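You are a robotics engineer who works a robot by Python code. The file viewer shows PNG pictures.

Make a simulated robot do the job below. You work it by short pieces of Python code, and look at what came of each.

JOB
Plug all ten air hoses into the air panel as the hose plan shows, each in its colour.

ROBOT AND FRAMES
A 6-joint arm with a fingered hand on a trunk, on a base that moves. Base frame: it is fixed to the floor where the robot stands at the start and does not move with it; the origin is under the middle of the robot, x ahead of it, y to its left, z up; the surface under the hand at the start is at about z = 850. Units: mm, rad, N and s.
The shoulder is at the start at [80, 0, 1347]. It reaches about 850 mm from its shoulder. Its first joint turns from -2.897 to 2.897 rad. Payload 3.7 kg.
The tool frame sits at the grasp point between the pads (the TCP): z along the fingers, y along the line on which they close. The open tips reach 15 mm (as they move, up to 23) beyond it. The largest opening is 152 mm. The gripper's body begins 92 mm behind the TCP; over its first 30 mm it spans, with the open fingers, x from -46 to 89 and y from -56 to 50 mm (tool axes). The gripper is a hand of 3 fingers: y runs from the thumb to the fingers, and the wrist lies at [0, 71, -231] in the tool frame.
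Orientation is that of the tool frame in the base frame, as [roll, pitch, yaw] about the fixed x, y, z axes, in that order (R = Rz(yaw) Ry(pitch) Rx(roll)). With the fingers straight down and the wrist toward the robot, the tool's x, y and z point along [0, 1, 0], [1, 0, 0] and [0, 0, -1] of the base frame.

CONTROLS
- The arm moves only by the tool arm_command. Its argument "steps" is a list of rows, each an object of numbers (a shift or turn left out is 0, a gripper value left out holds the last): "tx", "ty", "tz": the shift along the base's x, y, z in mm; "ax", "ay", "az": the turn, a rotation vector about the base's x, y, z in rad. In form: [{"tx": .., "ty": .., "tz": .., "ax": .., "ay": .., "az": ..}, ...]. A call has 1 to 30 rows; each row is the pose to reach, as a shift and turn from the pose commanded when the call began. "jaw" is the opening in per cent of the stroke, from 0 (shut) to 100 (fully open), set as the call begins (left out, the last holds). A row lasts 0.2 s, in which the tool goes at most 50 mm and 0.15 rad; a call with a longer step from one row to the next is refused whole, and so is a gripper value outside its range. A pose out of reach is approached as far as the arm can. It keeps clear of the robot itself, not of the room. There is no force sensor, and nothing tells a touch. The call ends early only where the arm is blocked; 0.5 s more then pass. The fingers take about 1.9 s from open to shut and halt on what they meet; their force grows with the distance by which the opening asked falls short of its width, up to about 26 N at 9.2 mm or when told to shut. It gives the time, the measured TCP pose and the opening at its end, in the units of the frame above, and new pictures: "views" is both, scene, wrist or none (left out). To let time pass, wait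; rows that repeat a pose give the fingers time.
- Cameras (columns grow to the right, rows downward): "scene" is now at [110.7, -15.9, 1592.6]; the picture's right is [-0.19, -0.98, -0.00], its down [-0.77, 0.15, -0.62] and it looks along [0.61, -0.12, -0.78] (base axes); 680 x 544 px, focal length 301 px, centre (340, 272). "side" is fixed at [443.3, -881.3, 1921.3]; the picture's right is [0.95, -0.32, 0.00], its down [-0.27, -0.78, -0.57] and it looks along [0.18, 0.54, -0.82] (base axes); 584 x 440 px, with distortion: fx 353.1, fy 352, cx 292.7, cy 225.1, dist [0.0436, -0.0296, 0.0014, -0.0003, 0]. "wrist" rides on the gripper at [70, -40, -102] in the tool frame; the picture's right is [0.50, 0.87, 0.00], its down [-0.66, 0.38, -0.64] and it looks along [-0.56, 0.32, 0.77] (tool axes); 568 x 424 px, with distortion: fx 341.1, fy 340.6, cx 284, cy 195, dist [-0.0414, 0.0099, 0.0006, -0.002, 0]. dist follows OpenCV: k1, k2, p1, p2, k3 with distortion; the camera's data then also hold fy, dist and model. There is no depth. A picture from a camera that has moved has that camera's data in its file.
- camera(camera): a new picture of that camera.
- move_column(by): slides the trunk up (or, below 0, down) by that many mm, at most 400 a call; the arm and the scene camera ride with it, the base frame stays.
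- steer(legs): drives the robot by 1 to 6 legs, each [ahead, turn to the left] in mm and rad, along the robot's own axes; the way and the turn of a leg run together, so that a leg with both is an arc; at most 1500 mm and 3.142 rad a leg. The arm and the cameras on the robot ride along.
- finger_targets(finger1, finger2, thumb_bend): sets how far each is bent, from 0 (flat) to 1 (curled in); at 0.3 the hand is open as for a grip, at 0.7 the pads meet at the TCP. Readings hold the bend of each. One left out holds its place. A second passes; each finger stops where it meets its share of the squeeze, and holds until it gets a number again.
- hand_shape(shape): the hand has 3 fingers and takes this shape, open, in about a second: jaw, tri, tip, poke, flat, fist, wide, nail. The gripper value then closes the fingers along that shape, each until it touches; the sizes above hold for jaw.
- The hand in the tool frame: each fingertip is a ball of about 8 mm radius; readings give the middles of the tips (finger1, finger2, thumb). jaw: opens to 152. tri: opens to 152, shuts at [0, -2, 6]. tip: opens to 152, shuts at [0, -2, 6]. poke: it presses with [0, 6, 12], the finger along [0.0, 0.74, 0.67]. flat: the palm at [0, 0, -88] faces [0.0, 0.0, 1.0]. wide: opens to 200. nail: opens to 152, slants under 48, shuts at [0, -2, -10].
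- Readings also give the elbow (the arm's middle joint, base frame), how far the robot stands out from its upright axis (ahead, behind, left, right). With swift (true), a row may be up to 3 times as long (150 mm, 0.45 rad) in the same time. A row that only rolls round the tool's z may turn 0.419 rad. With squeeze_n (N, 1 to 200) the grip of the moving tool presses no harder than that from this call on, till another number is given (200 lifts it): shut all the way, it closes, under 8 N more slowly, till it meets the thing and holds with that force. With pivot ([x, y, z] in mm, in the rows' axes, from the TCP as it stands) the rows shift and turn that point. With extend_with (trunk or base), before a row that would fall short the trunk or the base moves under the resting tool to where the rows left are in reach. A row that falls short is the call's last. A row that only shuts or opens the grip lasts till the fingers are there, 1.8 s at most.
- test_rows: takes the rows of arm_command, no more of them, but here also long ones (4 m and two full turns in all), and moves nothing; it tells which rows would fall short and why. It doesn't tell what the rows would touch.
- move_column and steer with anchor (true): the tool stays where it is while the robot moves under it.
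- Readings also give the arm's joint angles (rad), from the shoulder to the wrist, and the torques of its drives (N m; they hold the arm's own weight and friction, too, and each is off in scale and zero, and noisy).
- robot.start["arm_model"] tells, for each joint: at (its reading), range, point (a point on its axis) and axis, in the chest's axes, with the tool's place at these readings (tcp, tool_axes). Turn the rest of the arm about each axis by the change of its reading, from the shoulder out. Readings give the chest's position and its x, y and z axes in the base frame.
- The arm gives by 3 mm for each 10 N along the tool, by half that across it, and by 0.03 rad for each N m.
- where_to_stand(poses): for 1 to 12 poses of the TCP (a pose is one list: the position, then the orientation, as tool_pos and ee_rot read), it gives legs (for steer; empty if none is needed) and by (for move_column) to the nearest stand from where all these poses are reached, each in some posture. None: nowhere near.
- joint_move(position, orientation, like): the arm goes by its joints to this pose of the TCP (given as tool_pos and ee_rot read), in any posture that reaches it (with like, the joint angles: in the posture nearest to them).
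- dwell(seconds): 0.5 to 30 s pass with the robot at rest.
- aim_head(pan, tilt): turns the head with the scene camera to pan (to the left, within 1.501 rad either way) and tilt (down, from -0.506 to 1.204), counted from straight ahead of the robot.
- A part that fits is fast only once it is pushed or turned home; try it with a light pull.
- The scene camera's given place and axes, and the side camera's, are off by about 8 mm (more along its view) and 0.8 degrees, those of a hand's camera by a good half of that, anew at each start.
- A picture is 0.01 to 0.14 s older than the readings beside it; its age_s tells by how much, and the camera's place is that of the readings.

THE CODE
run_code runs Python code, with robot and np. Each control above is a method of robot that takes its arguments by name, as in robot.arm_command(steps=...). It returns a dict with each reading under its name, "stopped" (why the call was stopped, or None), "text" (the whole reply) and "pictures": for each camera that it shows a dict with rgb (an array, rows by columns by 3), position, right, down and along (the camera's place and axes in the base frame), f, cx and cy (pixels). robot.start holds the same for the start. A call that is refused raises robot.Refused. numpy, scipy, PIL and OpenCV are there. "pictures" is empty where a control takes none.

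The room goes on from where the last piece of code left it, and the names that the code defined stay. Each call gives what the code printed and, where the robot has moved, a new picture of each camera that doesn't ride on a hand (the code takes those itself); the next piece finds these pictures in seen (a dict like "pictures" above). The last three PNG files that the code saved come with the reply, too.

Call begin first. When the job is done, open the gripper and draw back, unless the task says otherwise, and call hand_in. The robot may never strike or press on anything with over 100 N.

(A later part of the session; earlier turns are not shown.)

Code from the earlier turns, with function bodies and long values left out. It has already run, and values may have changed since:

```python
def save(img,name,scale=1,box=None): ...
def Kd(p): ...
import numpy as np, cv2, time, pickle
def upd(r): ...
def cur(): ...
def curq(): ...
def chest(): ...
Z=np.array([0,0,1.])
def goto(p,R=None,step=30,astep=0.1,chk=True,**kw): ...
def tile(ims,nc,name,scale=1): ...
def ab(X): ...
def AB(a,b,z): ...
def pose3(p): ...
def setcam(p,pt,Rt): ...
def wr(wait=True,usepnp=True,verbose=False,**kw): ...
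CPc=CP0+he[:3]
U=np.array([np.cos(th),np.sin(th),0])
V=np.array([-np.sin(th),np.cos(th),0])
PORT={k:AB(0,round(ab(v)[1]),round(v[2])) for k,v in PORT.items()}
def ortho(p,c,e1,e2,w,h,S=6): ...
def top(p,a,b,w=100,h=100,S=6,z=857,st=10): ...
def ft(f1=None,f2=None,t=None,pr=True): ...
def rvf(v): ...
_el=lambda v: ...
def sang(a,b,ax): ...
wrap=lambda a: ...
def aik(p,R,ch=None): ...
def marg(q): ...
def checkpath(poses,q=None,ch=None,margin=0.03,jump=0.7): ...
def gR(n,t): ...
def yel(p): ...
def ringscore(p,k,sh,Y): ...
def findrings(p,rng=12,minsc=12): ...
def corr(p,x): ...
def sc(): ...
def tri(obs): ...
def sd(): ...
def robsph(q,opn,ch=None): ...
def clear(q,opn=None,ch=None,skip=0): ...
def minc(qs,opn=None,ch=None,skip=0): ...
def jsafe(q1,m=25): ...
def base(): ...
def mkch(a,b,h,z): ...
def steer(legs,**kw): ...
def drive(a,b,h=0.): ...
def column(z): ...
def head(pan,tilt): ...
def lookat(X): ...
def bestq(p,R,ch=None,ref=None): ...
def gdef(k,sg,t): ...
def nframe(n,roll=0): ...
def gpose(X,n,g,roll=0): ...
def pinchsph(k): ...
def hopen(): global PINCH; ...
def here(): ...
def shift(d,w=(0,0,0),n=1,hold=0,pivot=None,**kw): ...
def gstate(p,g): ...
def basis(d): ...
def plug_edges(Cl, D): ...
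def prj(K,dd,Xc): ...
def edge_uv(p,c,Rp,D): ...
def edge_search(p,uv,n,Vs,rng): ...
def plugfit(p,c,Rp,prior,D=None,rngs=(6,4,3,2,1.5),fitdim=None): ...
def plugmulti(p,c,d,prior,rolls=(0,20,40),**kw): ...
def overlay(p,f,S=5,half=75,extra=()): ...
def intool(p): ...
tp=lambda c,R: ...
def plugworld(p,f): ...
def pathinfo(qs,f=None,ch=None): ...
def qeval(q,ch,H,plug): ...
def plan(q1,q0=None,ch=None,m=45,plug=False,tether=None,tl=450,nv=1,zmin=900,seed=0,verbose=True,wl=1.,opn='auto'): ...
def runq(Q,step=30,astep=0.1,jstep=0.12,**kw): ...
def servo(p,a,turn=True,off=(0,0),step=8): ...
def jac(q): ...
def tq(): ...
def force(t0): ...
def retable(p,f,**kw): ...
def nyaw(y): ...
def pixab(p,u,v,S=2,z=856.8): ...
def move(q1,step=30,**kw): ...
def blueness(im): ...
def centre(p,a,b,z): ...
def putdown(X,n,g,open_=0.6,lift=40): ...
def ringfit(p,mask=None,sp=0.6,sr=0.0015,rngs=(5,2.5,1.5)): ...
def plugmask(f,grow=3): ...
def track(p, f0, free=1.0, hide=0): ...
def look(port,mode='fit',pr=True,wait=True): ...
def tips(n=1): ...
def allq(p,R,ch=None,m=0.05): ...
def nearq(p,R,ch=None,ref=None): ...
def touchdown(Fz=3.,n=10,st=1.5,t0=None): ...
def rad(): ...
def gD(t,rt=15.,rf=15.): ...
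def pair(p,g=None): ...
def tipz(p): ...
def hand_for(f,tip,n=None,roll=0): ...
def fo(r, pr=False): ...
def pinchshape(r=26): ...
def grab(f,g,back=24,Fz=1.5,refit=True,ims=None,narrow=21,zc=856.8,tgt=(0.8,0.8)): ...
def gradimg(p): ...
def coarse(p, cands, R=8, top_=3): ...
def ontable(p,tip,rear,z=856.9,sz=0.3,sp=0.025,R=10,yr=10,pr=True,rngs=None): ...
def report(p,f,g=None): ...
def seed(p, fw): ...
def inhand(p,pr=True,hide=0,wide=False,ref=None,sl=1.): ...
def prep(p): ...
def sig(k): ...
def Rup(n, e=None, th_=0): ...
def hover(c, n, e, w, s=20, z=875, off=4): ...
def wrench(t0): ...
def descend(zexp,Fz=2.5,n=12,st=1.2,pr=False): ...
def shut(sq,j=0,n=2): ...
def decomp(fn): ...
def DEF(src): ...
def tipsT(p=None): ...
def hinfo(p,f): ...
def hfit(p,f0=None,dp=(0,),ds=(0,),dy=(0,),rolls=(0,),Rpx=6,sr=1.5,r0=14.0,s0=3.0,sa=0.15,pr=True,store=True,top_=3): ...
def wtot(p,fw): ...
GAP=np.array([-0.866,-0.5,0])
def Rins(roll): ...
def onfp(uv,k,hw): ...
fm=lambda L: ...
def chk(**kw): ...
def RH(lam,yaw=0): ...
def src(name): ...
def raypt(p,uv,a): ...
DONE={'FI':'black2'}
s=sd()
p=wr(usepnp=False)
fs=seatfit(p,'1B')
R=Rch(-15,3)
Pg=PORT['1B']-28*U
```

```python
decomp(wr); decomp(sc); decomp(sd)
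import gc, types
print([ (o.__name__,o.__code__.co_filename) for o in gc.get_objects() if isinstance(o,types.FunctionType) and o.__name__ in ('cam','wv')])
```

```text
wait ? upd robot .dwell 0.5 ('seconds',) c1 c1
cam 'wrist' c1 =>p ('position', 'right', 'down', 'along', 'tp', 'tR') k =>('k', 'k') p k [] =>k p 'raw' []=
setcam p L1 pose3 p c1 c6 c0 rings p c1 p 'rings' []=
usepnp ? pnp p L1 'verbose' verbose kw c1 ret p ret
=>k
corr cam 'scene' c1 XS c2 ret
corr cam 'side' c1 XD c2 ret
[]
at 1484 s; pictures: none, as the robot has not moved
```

```python
print({k:type(v).__name__ for k,v in p.items()}); print({k:type(v).__name__ for k,v in s.items()})
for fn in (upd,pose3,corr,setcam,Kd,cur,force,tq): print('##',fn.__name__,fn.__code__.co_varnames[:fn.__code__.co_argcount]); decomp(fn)
r=robot.camera(camera='wrist'); print(list(r.keys()),{k:type(v).__name__ for k,v in r['pictures']['wrist'].items()})
```

```text
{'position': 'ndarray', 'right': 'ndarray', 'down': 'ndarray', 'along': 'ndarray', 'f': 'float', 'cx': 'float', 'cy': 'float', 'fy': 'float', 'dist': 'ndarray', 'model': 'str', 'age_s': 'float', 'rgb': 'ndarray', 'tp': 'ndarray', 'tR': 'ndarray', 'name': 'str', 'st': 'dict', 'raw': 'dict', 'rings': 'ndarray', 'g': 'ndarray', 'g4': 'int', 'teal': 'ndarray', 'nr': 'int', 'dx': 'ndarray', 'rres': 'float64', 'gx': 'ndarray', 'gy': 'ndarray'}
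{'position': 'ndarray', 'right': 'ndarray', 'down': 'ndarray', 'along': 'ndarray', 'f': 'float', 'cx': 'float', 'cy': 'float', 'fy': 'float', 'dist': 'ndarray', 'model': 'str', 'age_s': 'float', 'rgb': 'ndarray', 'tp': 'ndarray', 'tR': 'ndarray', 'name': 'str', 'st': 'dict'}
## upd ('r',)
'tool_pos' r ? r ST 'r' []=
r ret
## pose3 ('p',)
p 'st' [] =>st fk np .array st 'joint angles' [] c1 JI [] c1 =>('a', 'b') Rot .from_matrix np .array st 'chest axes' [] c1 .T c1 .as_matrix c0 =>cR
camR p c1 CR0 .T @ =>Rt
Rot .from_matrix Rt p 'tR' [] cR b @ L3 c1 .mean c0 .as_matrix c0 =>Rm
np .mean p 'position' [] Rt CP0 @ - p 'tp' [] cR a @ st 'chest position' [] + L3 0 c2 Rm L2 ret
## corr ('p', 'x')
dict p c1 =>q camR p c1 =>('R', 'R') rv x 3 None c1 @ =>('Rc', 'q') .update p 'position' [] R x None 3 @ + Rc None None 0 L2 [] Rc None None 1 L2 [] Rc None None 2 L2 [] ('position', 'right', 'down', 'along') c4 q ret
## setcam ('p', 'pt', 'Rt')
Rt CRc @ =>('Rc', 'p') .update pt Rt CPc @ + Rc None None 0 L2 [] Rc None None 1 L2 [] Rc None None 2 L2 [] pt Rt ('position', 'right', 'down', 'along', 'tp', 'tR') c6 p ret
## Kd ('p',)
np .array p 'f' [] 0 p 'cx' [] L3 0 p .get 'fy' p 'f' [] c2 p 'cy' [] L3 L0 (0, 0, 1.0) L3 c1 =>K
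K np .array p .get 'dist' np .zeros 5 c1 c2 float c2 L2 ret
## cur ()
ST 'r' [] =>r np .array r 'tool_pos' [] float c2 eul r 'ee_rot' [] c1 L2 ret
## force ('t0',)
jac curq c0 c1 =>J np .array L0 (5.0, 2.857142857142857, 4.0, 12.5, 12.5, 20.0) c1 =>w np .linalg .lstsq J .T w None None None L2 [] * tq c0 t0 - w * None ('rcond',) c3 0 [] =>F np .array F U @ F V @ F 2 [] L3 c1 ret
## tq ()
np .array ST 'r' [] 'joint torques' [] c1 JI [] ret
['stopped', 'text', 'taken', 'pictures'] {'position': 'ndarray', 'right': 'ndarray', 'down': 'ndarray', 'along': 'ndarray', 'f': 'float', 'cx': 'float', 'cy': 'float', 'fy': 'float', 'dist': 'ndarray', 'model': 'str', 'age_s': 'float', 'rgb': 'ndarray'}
at 1484 s; pictures: none, as the robot has not moved
```

```python
DEF('''
def cam(name):
    r=robot.camera(camera=name); p=dict(r['pictures'][name]); p['tp'],p['tR']=cur(); p['name']=name; p['st']=ST['r']
    return p
def pstat(port,t0,S=4):
    p=wr(usepnp=False); ringfit(p,plugmask(HP['f'])); T=tipsT(p); m=T[:2].mean(0)
    e=ab(p['tp']+p['tR']@m)-ab(PORT[port]); F=force(t0); dep=e[0]+HP['f']['s']+14.1
    print('pinch',e.round(1),'dep %.1f'%dep,'F',F.round(1),'gap %.1f'%np.linalg.norm(T[0]-T[1]))
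    fw=dict(c=PORT[port]+(min(dep,14.1)-14.1)*U,d=U,R=basis(U))
    p['w']=wire(p,wtot(p,fw),S=S,port=port,half=66); p['Fw']=F; p['dep']=dep; p['e']=e
    return p
def backup():
    import types
    FUN.update({k:v for k,v in globals().items() if isinstance(v,types.FunctionType)})
''')
FUN={}; backup()
p=wr(usepnp=False); ringfit(p,None); fs=seatfit(p,'1B'); print(p['dx'])
save(p['rgb'],'f.png',2); save(fs['ov'],'w.png',1); print(tipsT(),curq())
```

```text
1B depth 9.4 yaw 3.0 pitch 6.4 score 0.23 n 15
[ 0.521  0.143 -0.197 -0.001 -0.     0.   ]
[[ 21.3  12.8   5.8]
 [-21.9  13.1   6. ]
 [ -0.4 -26.    7. ]] [ 0.545  0.225  1.141  1.098 -1.061 -0.574]
at 1485 s; pictures: scene, side, f.png, w.png
```

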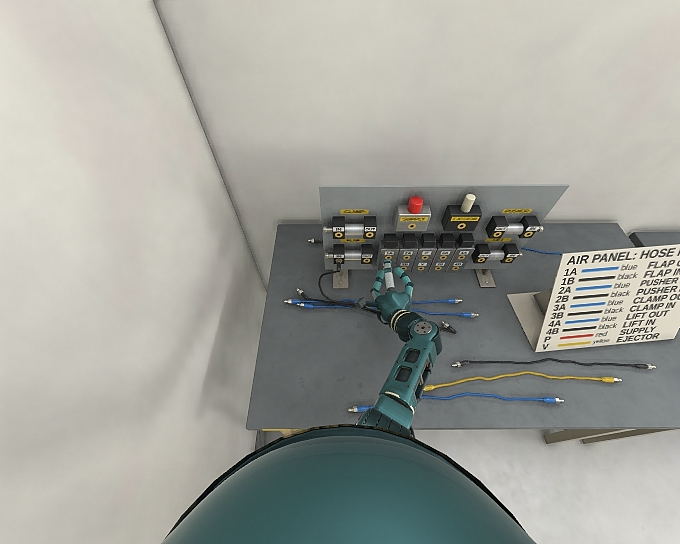

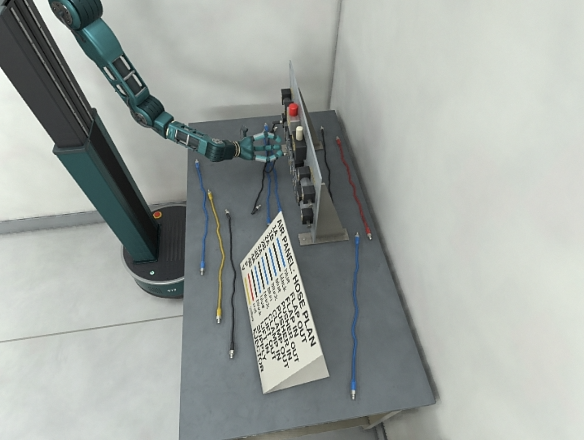

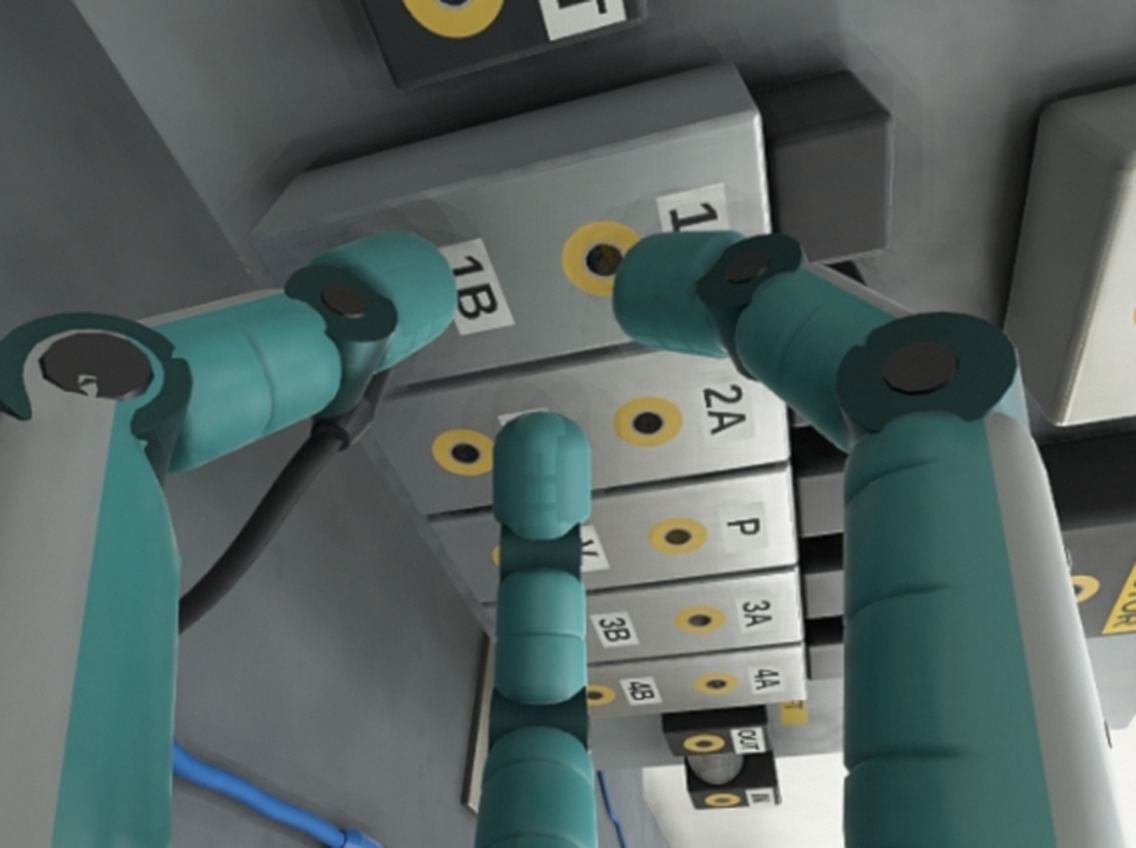

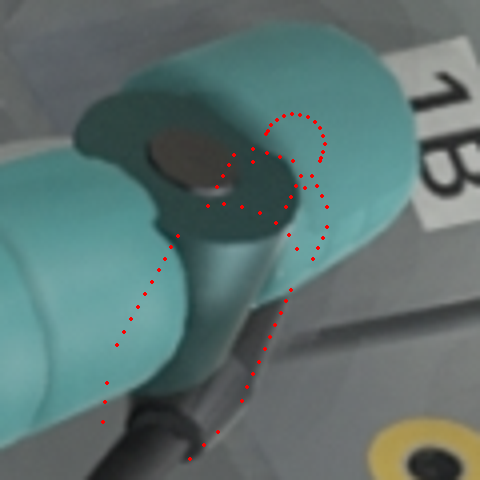

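```python
goto(Pg,R,step=5,hold=2)
p=wr(usepnp=False); ringfit(p,None); e=ab(p['tp'])-ab(PORT['1B']); print(e.round(1),p['dx'].round(2))
shift((-28-e[0])*U-e[1]*V-e[2]*Z,hold=2); upd(robot.dwell(seconds=0.5))
p=wr(usepnp=False); ringfit(p,None); fs=seatfit(p,'1B'); ims=[p['rgb'][60:300,160:400]]
t0=tq()
shut(10,n=4); print(force(t0)); shut(26,n=3); print(force(t0))
p=wr(usepnp=False); ringfit(p,None); ims.append(p['rgb'][60:300,160:400]); print((ab(p['tp'])-ab(PORT['1B'])).round(1))
tile(ims,2,'w.png',2.5)
```

```text
[-27.3   1.5   0.6] [ 0.38  0.42  0.26  0.   -0.    0.  ]
1B depth 9.8 yaw 4.2 pitch 1.8 score 0.48 n 71
opening 7.6 [[11.6, 6.8, 5.1], [-9.7, 6.1, 5.8], [-0.1, -11.8, 6.3]]
[-0.797 -0.716  0.101]
opening 8.0 [[11.0, 5.5, 5.2], [-9.7, 6.1, 5.8], [-0.2, -11.0, 6.5]]
[-1.547 -0.814 -0.011]
[-27.5  -0.4  -0.7]
at 1493 s; pictures: scene, side, w.png
```

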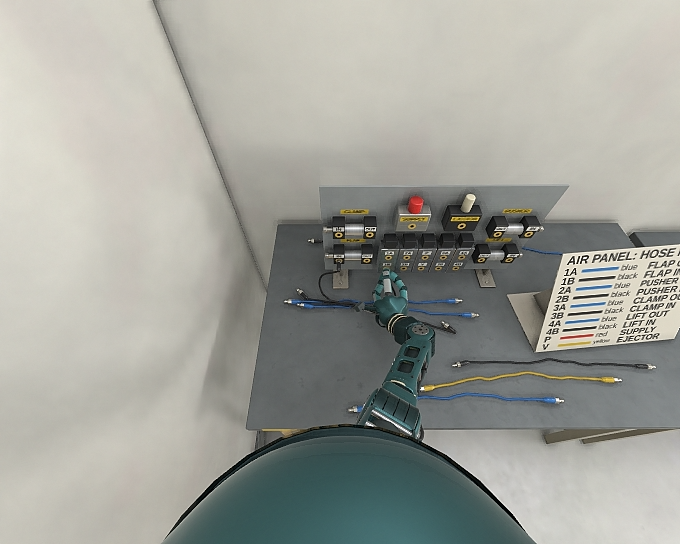

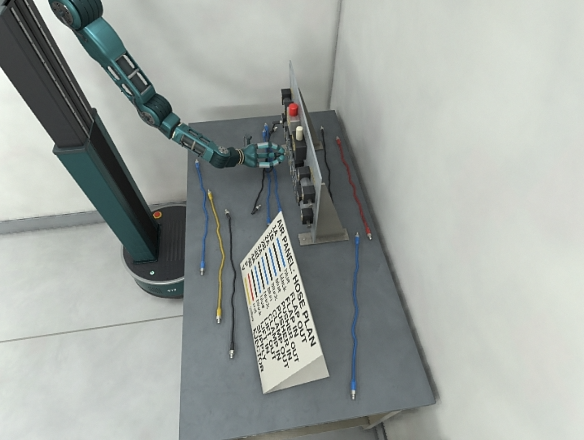

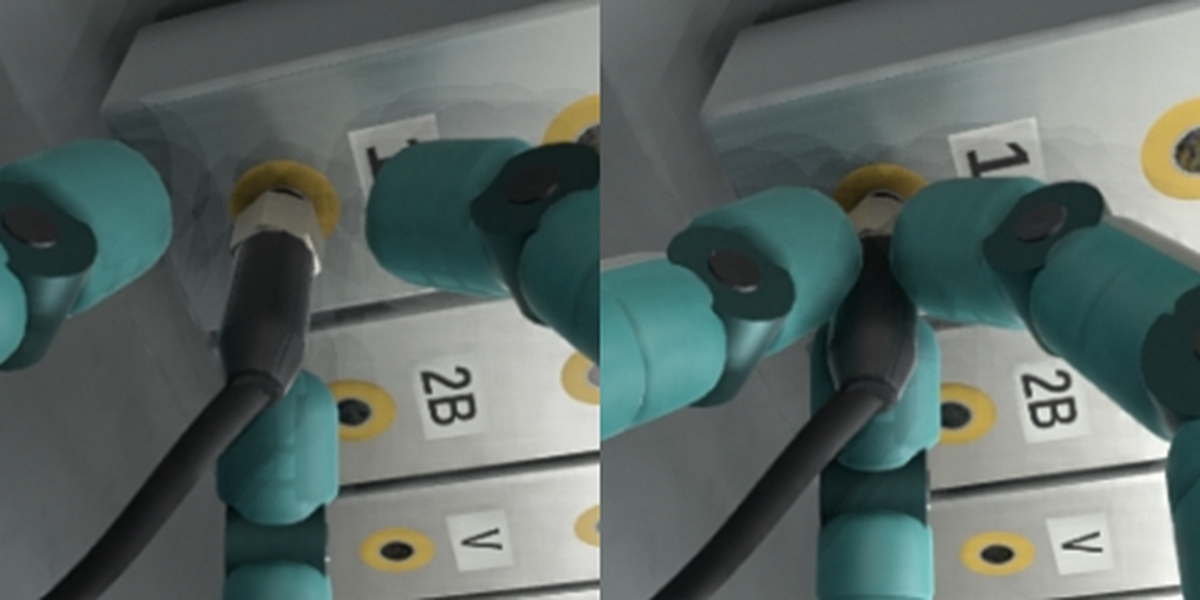

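```python
DEF('''
def cstat(port,t0):
    p=wr(usepnp=False); ringfit(p,None); T=tipsT(p); p['e']=ab(p['tp'])-ab(PORT[port]); p['Fw']=force(t0)
    print('tcp',p['e'].round(1),'F',p['Fw'].round(1),'r',np.round([T[k]@FD[k] for k in range(3)],1),'z',T[:,2].round(0))
    p['w']=ballview(p,port,S=3,half=55); return p
def cpush(port,t0,Fmax=35,n=14,step=2.0):
    p=cstat(port,t0); ims=[p['w']]; prev=p; click=0
    for i in range(n):
        lat=np.clip(-0.2*p['Fw'][1:]-0.3*p['e'][1:],-0.8,0.8)
        shift(step*U+lat[0]*V+lat[1]*Z,hold=2); p=cstat(port,t0); ims.append(p['w'])
        if prev['Fw'][0]>9 and p['Fw'][0]<prev['Fw'][0]+0.5 and p['e'][0]-prev['e'][0]>1.5: click=i+1; print('  click')
        prev=p
        if p['Fw'][0]>Fmax or (click and i+1>=click+2) or p['e'][0]>-18: break
    return p,ims,click
''')
p,ims,click=cpush('1B',t0)
tile(ims[-12:],4,'w.png',1)
```

```text
tcp [-27.5  -0.4  -0.6] F [-2.4 -0.9 -0.2] r [12.3 11.5 11. ] z [5. 6. 6.]
tcp [-27.1  -0.4  -0.6] F [ 2.3 -0.5 -0.3] r [12.3 11.5 11. ] z [5. 6. 6.]
tcp [-26.6  -0.1  -0.4] F [ 5.5 -0.5 -0. ] r [12.3 10.6 10.8] z [5. 6. 5.]
tcp [-26.6   0.1  -0.2] F [ 8.4 -0.3 -0.1] r [12.3 10.6 11.5] z [5. 6. 5.]
tcp [-26.2   0.2  -0.3] F [12.4 -0.  -0.7] r [12.3  9.7  9.1] z [5. 5. 5.]
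tcp [-25.5   0.3  -0.4] F [15.6  0.  -1.3] r [12.5 12.   9.1] z [5. 6. 5.]
tcp [-24.7   0.3  -0.2] F [18.3  0.1 -0.9] r [12.5 11.8  9.1] z [5. 5. 5.]
tcp [-21.    0.2  -0.2] F [14.5 -0.5 -0.3] r [12.5 11.8  9.1] z [5. 5. 5.]
  click
tcp [-20.9   0.2  -0.4] F [18.6 -1.1 -1.2] r [12.5 11.2  9.1] z [5. 5. 5.]
tcp [-20.5   0.3  -0.7] F [23.   0.  -1.3] r [12.5 10.3  9.1] z [5. 5. 5.]
at 1507 s; pictures: scene, side, w.png
```

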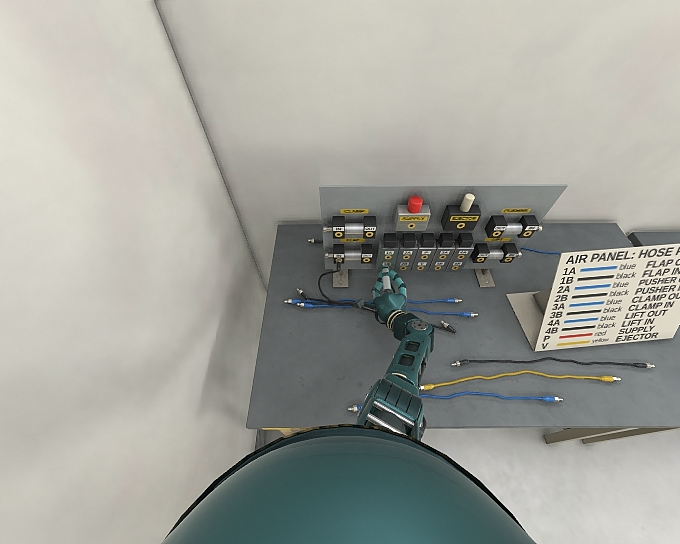

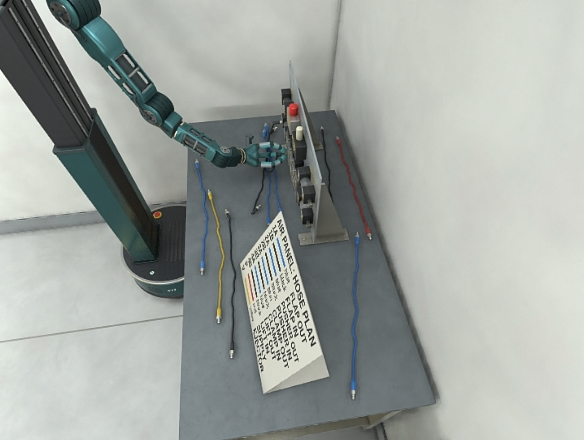

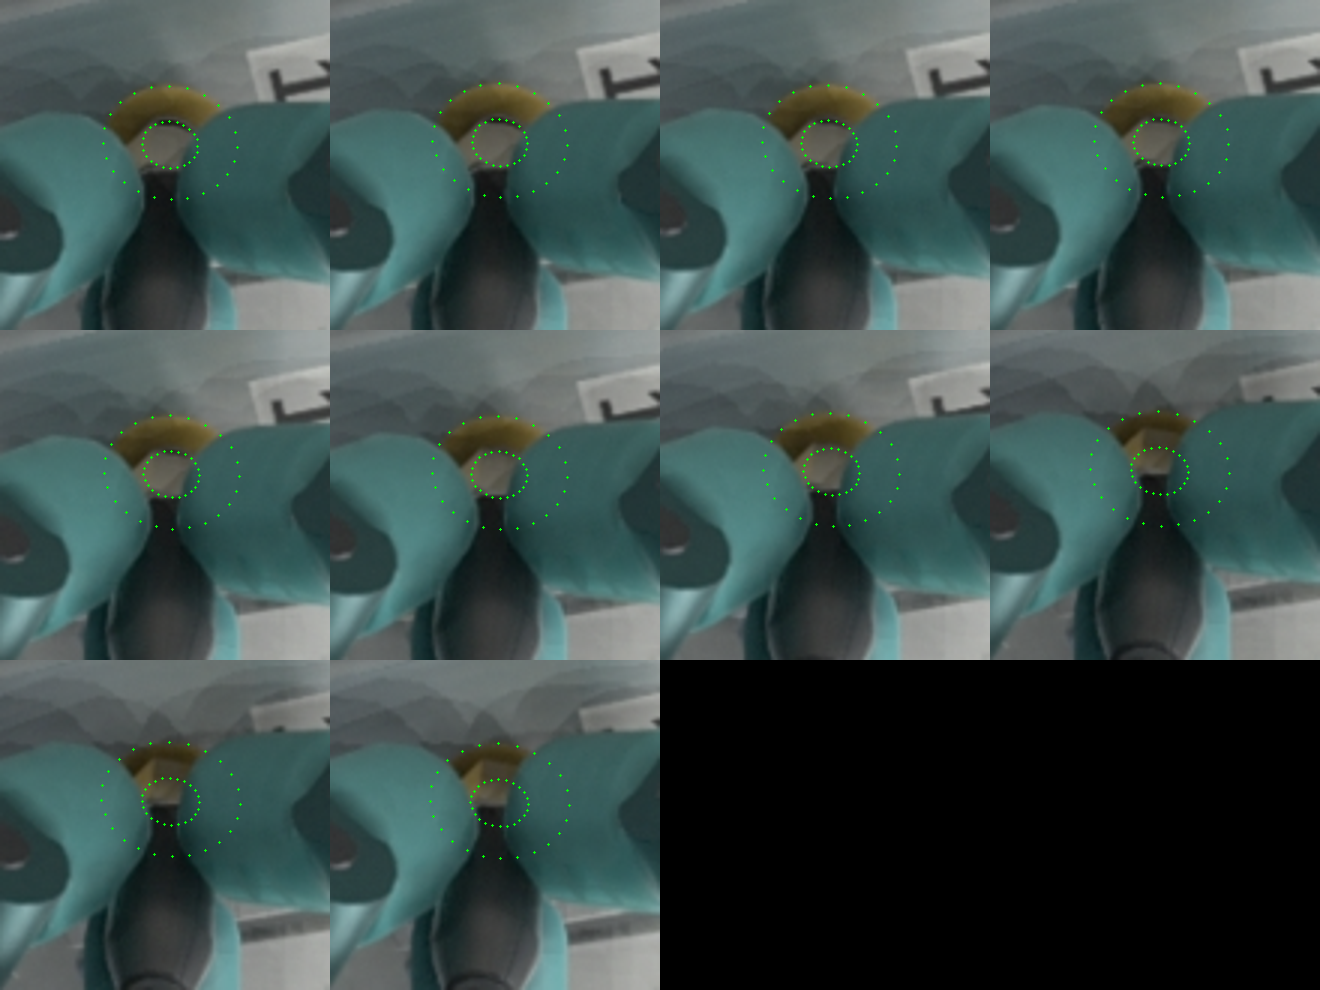

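```python
DEF('''
def cfinish(port,t0,Fp=-5):
    F=force(t0)[0]; shift(-max(F-2,0)*0.52*U,n=4,hold=2); p=cstat(port,t0); a0=p['e'][0]
    for i in range(6):
        shift(-1.5*U,hold=2); p=cstat(port,t0)
        if p['Fw'][0]<Fp or p['e'][0]<a0-3: break
    held=p['Fw'][0]<Fp and p['e'][0]>a0-2.5
    shift(-p['Fw'][0]*0.45*U,hold=1)
    upd(robot.arm_command(steps=[row((0,0,0),(0,0,0))]*3,jaw=23)); upd(robot.dwell(seconds=0.5))
    p=wr(usepnp=False); ringfit(p,None); fs=seatfit(p,port,deps=(10,12,14)); print('held in pull:',held)
    return p,fs,held
''')
p,fs,held=cfinish('1B',t0)
save(fs['ov'],'w.png',1.5)
```

```text
tcp [-21.4   0.2  -0.1] F [ 3.5 -1.9  4.4] r [11.7 10.3 11. ] z [5. 5. 4.]
tcp [-21.5  -0.1   0.3] F [-0.2 -3.1  6. ] r [11.7 10.3 11. ] z [5. 5. 4.]
tcp [-21.9   0.1   0.3] F [-2.5 -2.1  5.1] r [13.5 10.3 11. ] z [6. 5. 4.]
tcp [-21.8  -0.4   0.4] F [-7.  -2.1  5.6] r [13.5 10.3 11. ] z [6. 5. 4.]
1B depth 13.8 yaw 0.6 pitch -0.0 score 0.45 n 70
held in pull: True
at 1516 s; pictures: scene, side, w.png
```

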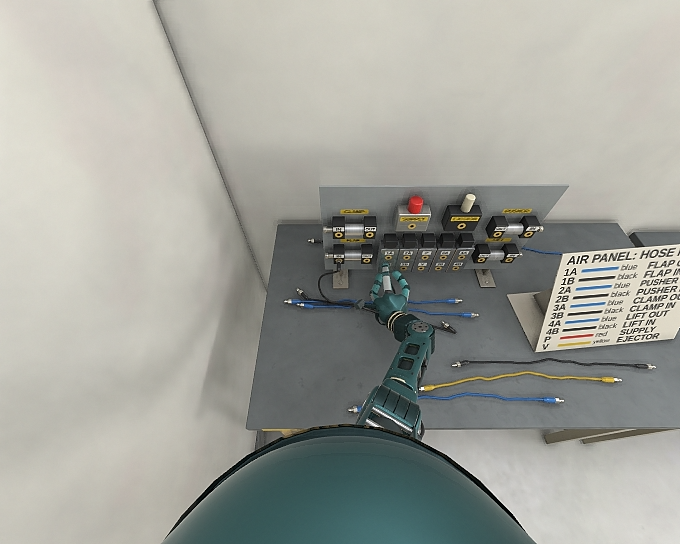

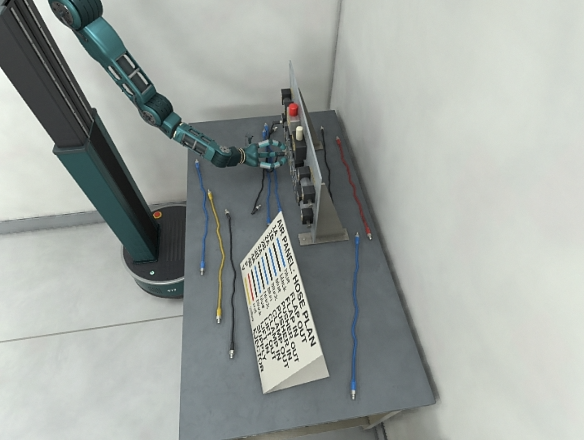

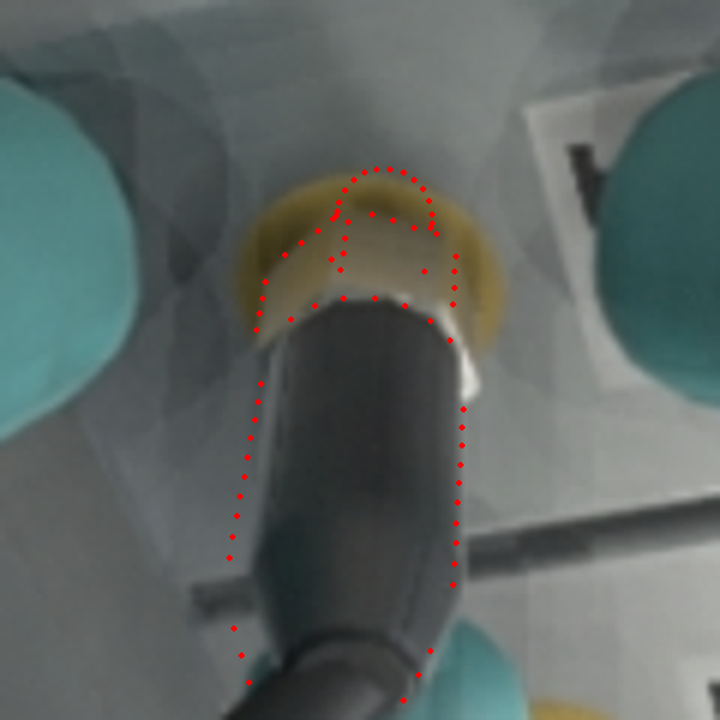

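```python
DONE['1B']='black2'
R=cur()[1]; shift(-6*U,hold=0); shift(-R@GAP*40,n=4); shift(-70*U+10*Z,n=3)
shape('nail',24)
via([(AB(-230,330,1060),RH(55,10))])
s=sc(); save(top(s,-180,80,800,480,1.7,z=855,st=50),'t.png',1)
```

```text
at 1527 s; pictures: scene, side, t.png
```

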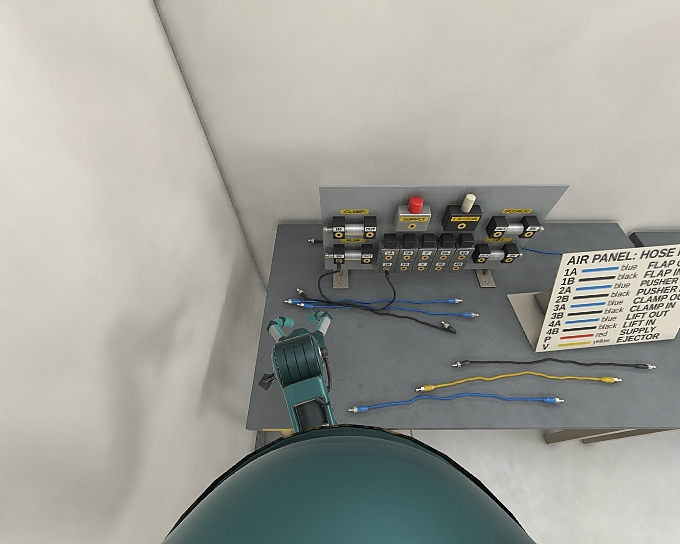

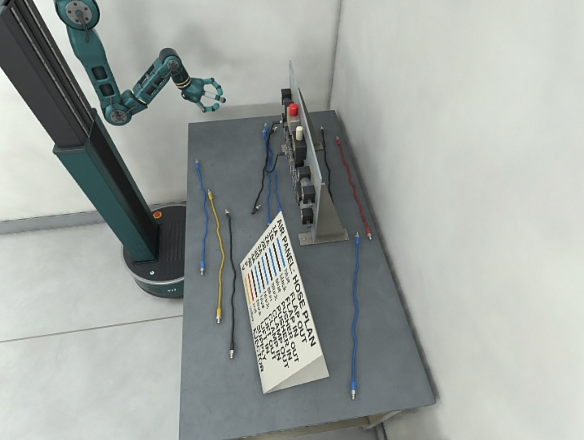

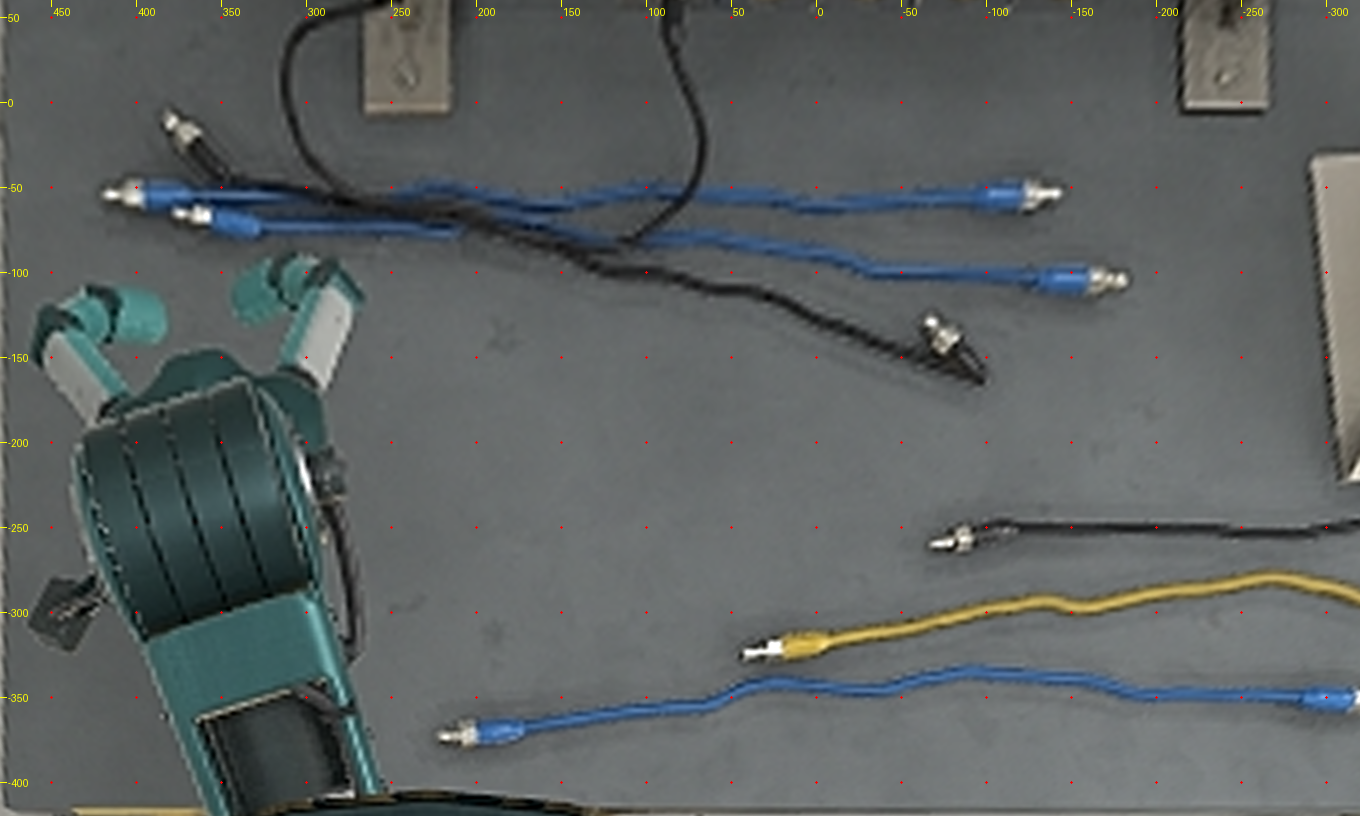

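```python
via([(AB(-260,240,1040),RH(50,0))])
sidestep(-660,0); print(base())
p=hosehover(-125,0,70,to=(-170,45))
save(top(p,-130,-30,220,160,4,z=853.3,st=10),'t.png',1)
```

```text
base [-873.809  117.219   -0.505 1468.   ]
base [-661.182    0.495   -0.006 1467.4  ]
(np.float64(-661.1818256183825), np.float64(0.49537184961475245), np.float64(-0.005543595126634049), np.float64(1467.4))
plan ok True min clr 27 len 208 zmax 1035
at 1551 s; pictures: scene, side, t.png
```

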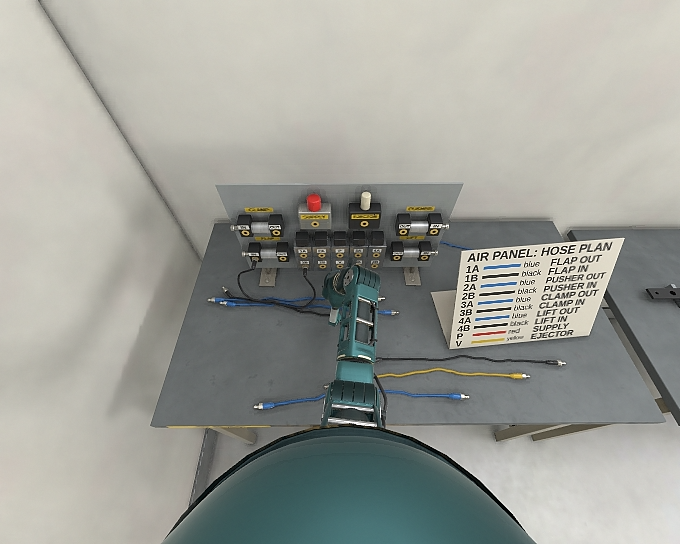

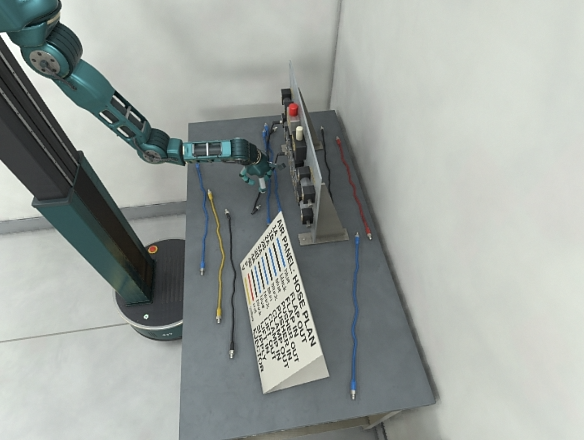

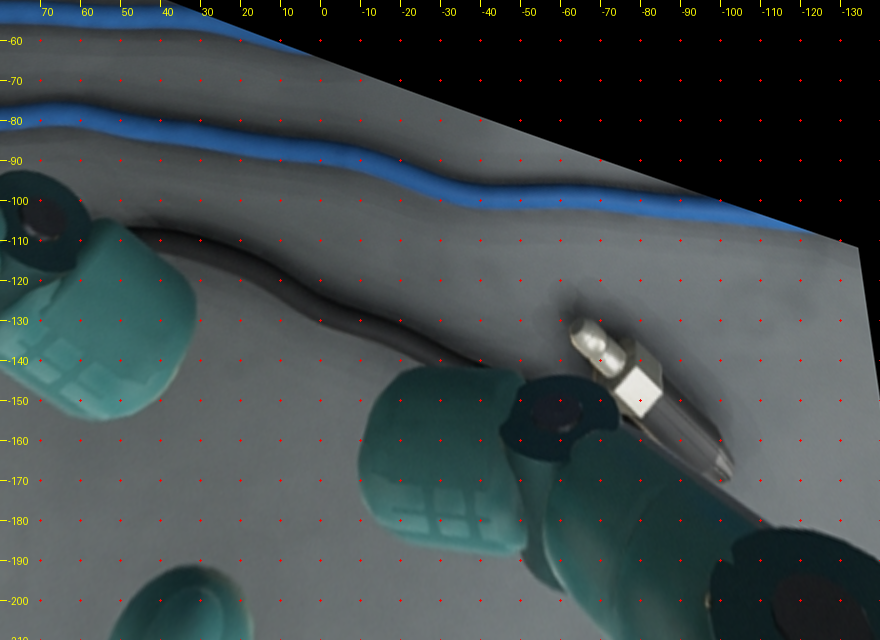

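```python
hosegrab(-130,-8,67)
shift(-50*U+55*V,n=9,hold=1)
hosedrop(45)
shift(-10*U-45*V,n=3)
p=wr(usepnp=False); save(top(p,-180,-30,220,180,4,z=856.9,st=10),'t.png',1)
```

```text
touch at cmd z 845.4 [ 1.1  0.2 -5.1]
opening 3.6 [[9.9, 6.5, -8.2], [-10.4, 5.9, -7.2], [0.1, -11.0, -8.3]]
opening 3.6
at 1567 s; pictures: scene, side, t.png
```

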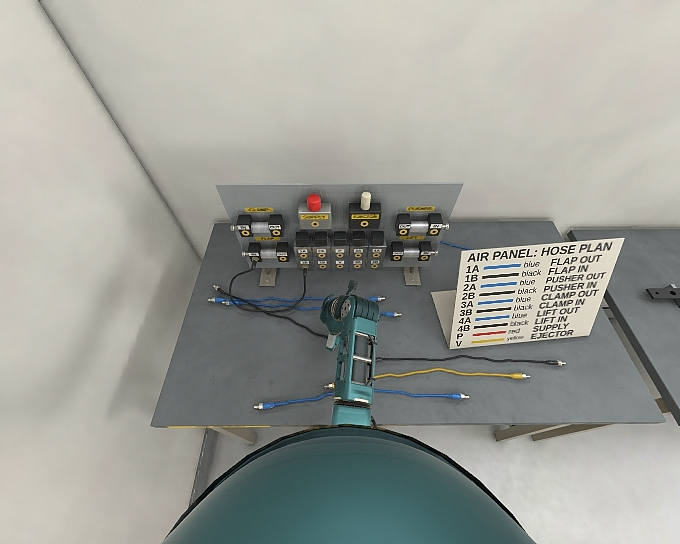

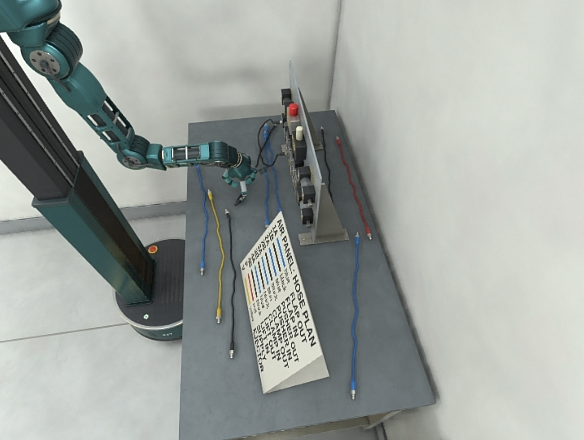

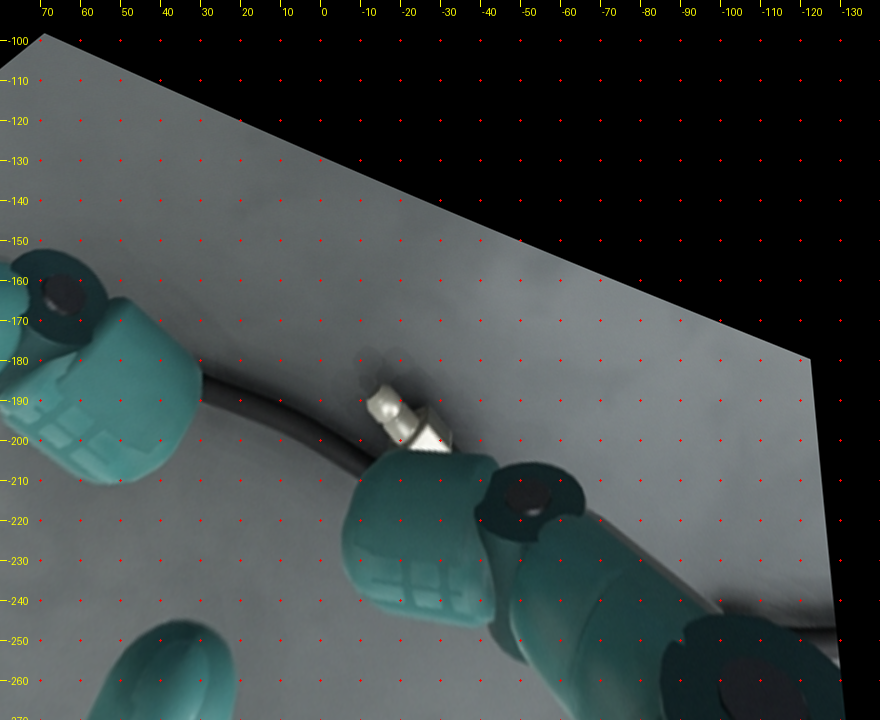

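```python
shift(-40*U-25*V,n=3,hold=1)
p=wr(usepnp=False); save(top(p,-205,-25,140,110,6,z=856.9,st=10),'t.png',1)
s=sc(); save(top(s,-180,80,800,480,1.7,z=855,st=50),'s.png',1)
```

```text
at 1569 s; pictures: scene, side, t.png, s.png
```

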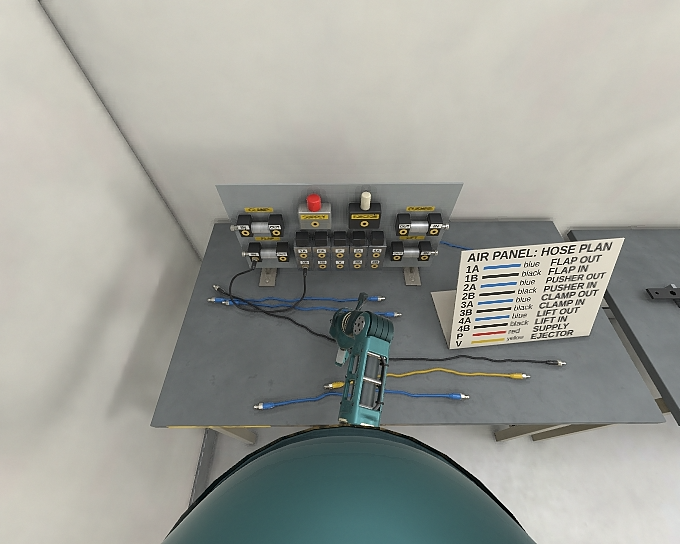

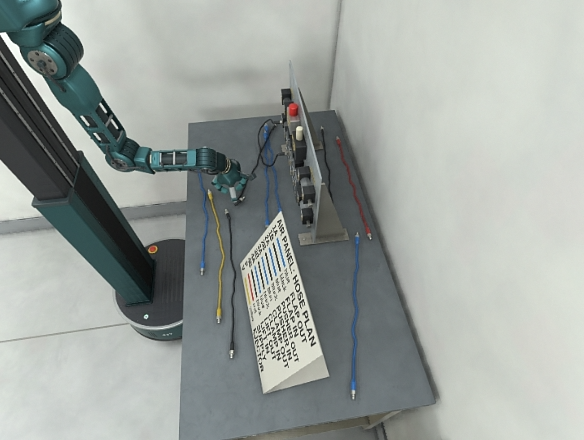

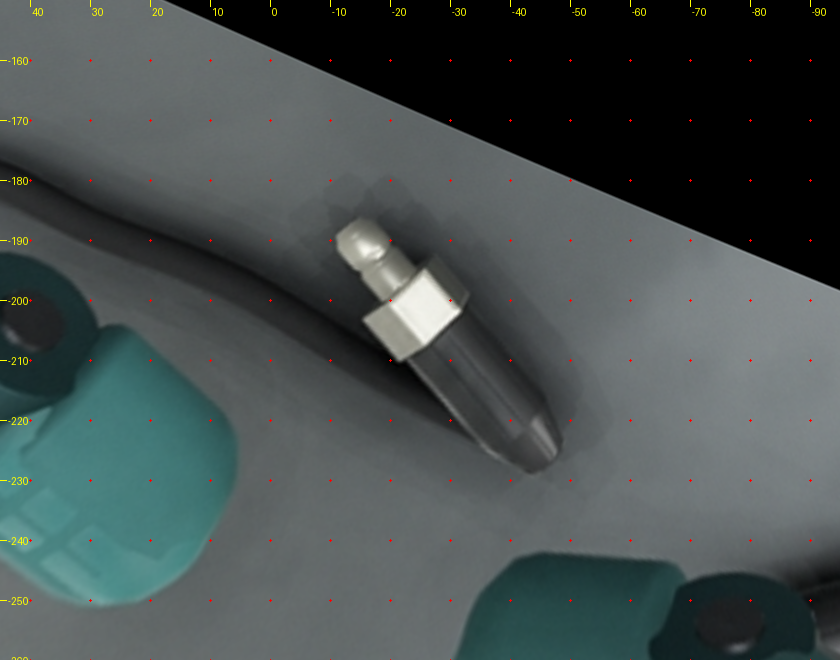

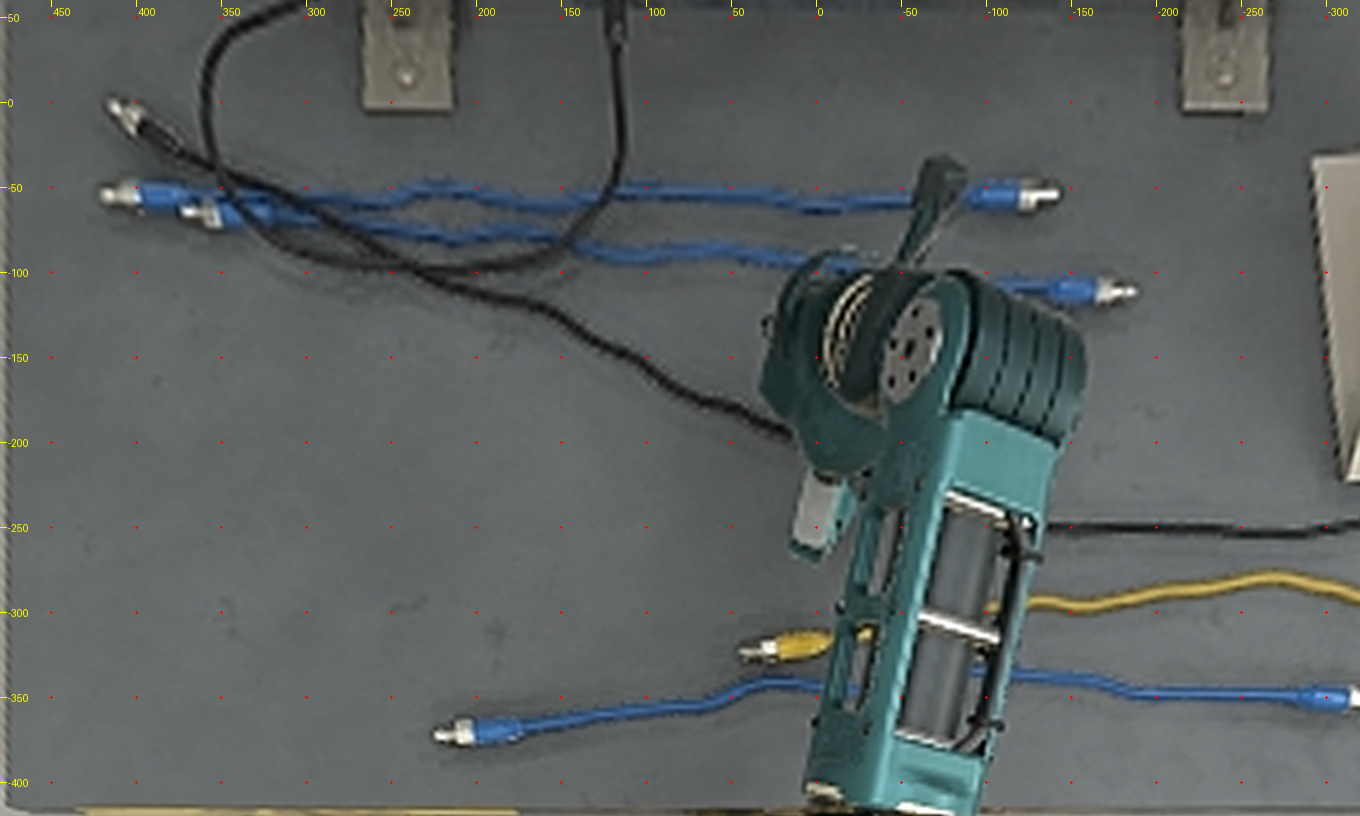

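```python
tip,rear=(-187,-12),(-227,-46)
pickopts(tip,rear)
ps=pickposes(tip,rear,'B'); st=fitstand(ps)
if standscore(ps,chest())<0.03: setstand(*st)
p,fw=gohover(tip,rear,'B')
fw2=ontable(p,tip,rear,z=858,sz=2,sp=0.15)
tile([fw['ov'],fw2['ov']],2,'w.png',1)
```

```text
A plug yaw 40 single finger at yaw -50 here -1.00 stand [-662.    1. 1468.] margin -1.00
B plug yaw 40 single finger at yaw 130 here 0.19 stand [-662.    1. 1468.] margin 0.19
stand [-662.    1. 1468.] margin 0.19
plan ok True min clr 32 len 228 zmax 982 
table plug c [-195.7  -22.2  856.9] yaw 38.3 pitch 3.0 score 0.69 n 64 [0.91, 0.87, 0.52, 0.49]
table plug c [-196.   -22.2  857.3] yaw 38.2 pitch 3.1 score 0.69 n 64 [0.91, 0.87, 0.52, 0.49]
at 1578 s; pictures: scene, side, w.png
```

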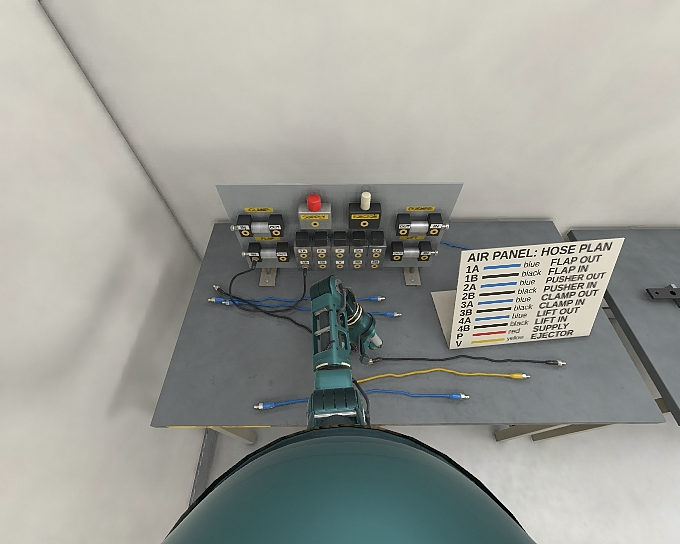

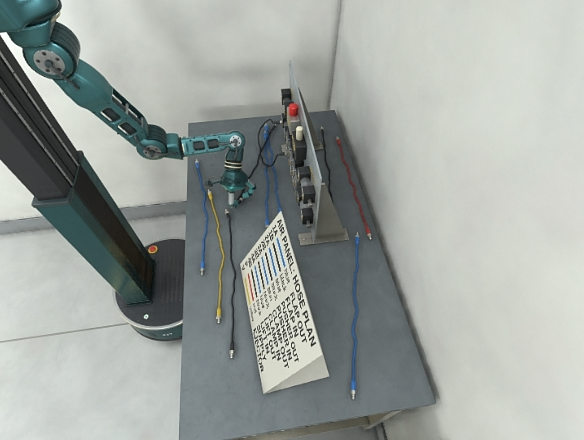

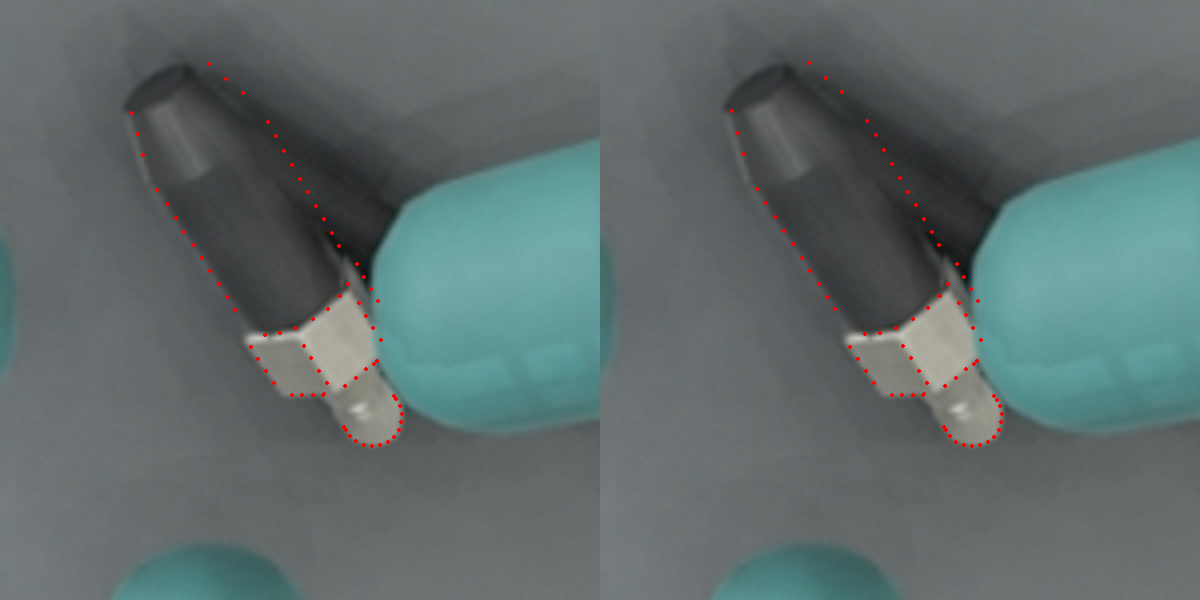

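```python
p,f=dopick(fw,s=24); ims=[p['rgb']]
P,R=cur()
via([(P+35*Z,R),(P+70*Z-15*V,RL(-100,15)),(P+100*Z-40*V,RL(-130,32))],step=12)
p=wr(usepnp=False); ims.append(p['rgb'])
tile(ims,2,'w.png',1.2)
```

```text
touch at cmd z 846.1 [ 0.7 -0.2 -4.7]
tcp z 848.6
opening 23.7 [[17.1, 9.9, -9.9], [-18.2, 9.2, -10.3], [0.4, -18.9, -10.6]]
opening 11.3 [[10.9, 5.8, -10.9], [-9.9, 6.3, -12.1], [0.0, -13.0, -10.8]]
opening 9.2 [[10.4, 5.8, -10.9], [-8.3, 4.9, -11.5], [0.6, -12.2, -10.5]]
hand: pivot -12.8 side -11.2 s 25.0 out 6.9 offw 0.1 | tips s [26.6 15.  33.5] r [13.   6.4 11.8] score 0.20 n 50 [0.1, 0.3, 0.2, 0.04]
via: unreachable at 11 of 17 [ 0.04  0.14  1.69 -0.49 -1.98 -0.88]
Traceback (most recent call last):
  File "code243", line 3, in <module>
    via([(P+35*Z,R),(P+70*Z-15*V,RL(-100,15)),(P+100*Z-40*V,RL(-130,32))],step=12)
    ~~~^^^^^^^^^^^^^^^^^^^^^^^^^^^^^^^^^^^^^^^^^^^^^^^^^^^^^^^^^^^^^^^^^^^^^^^^^^^
Halt
at 1589 s; pictures: scene, side
```

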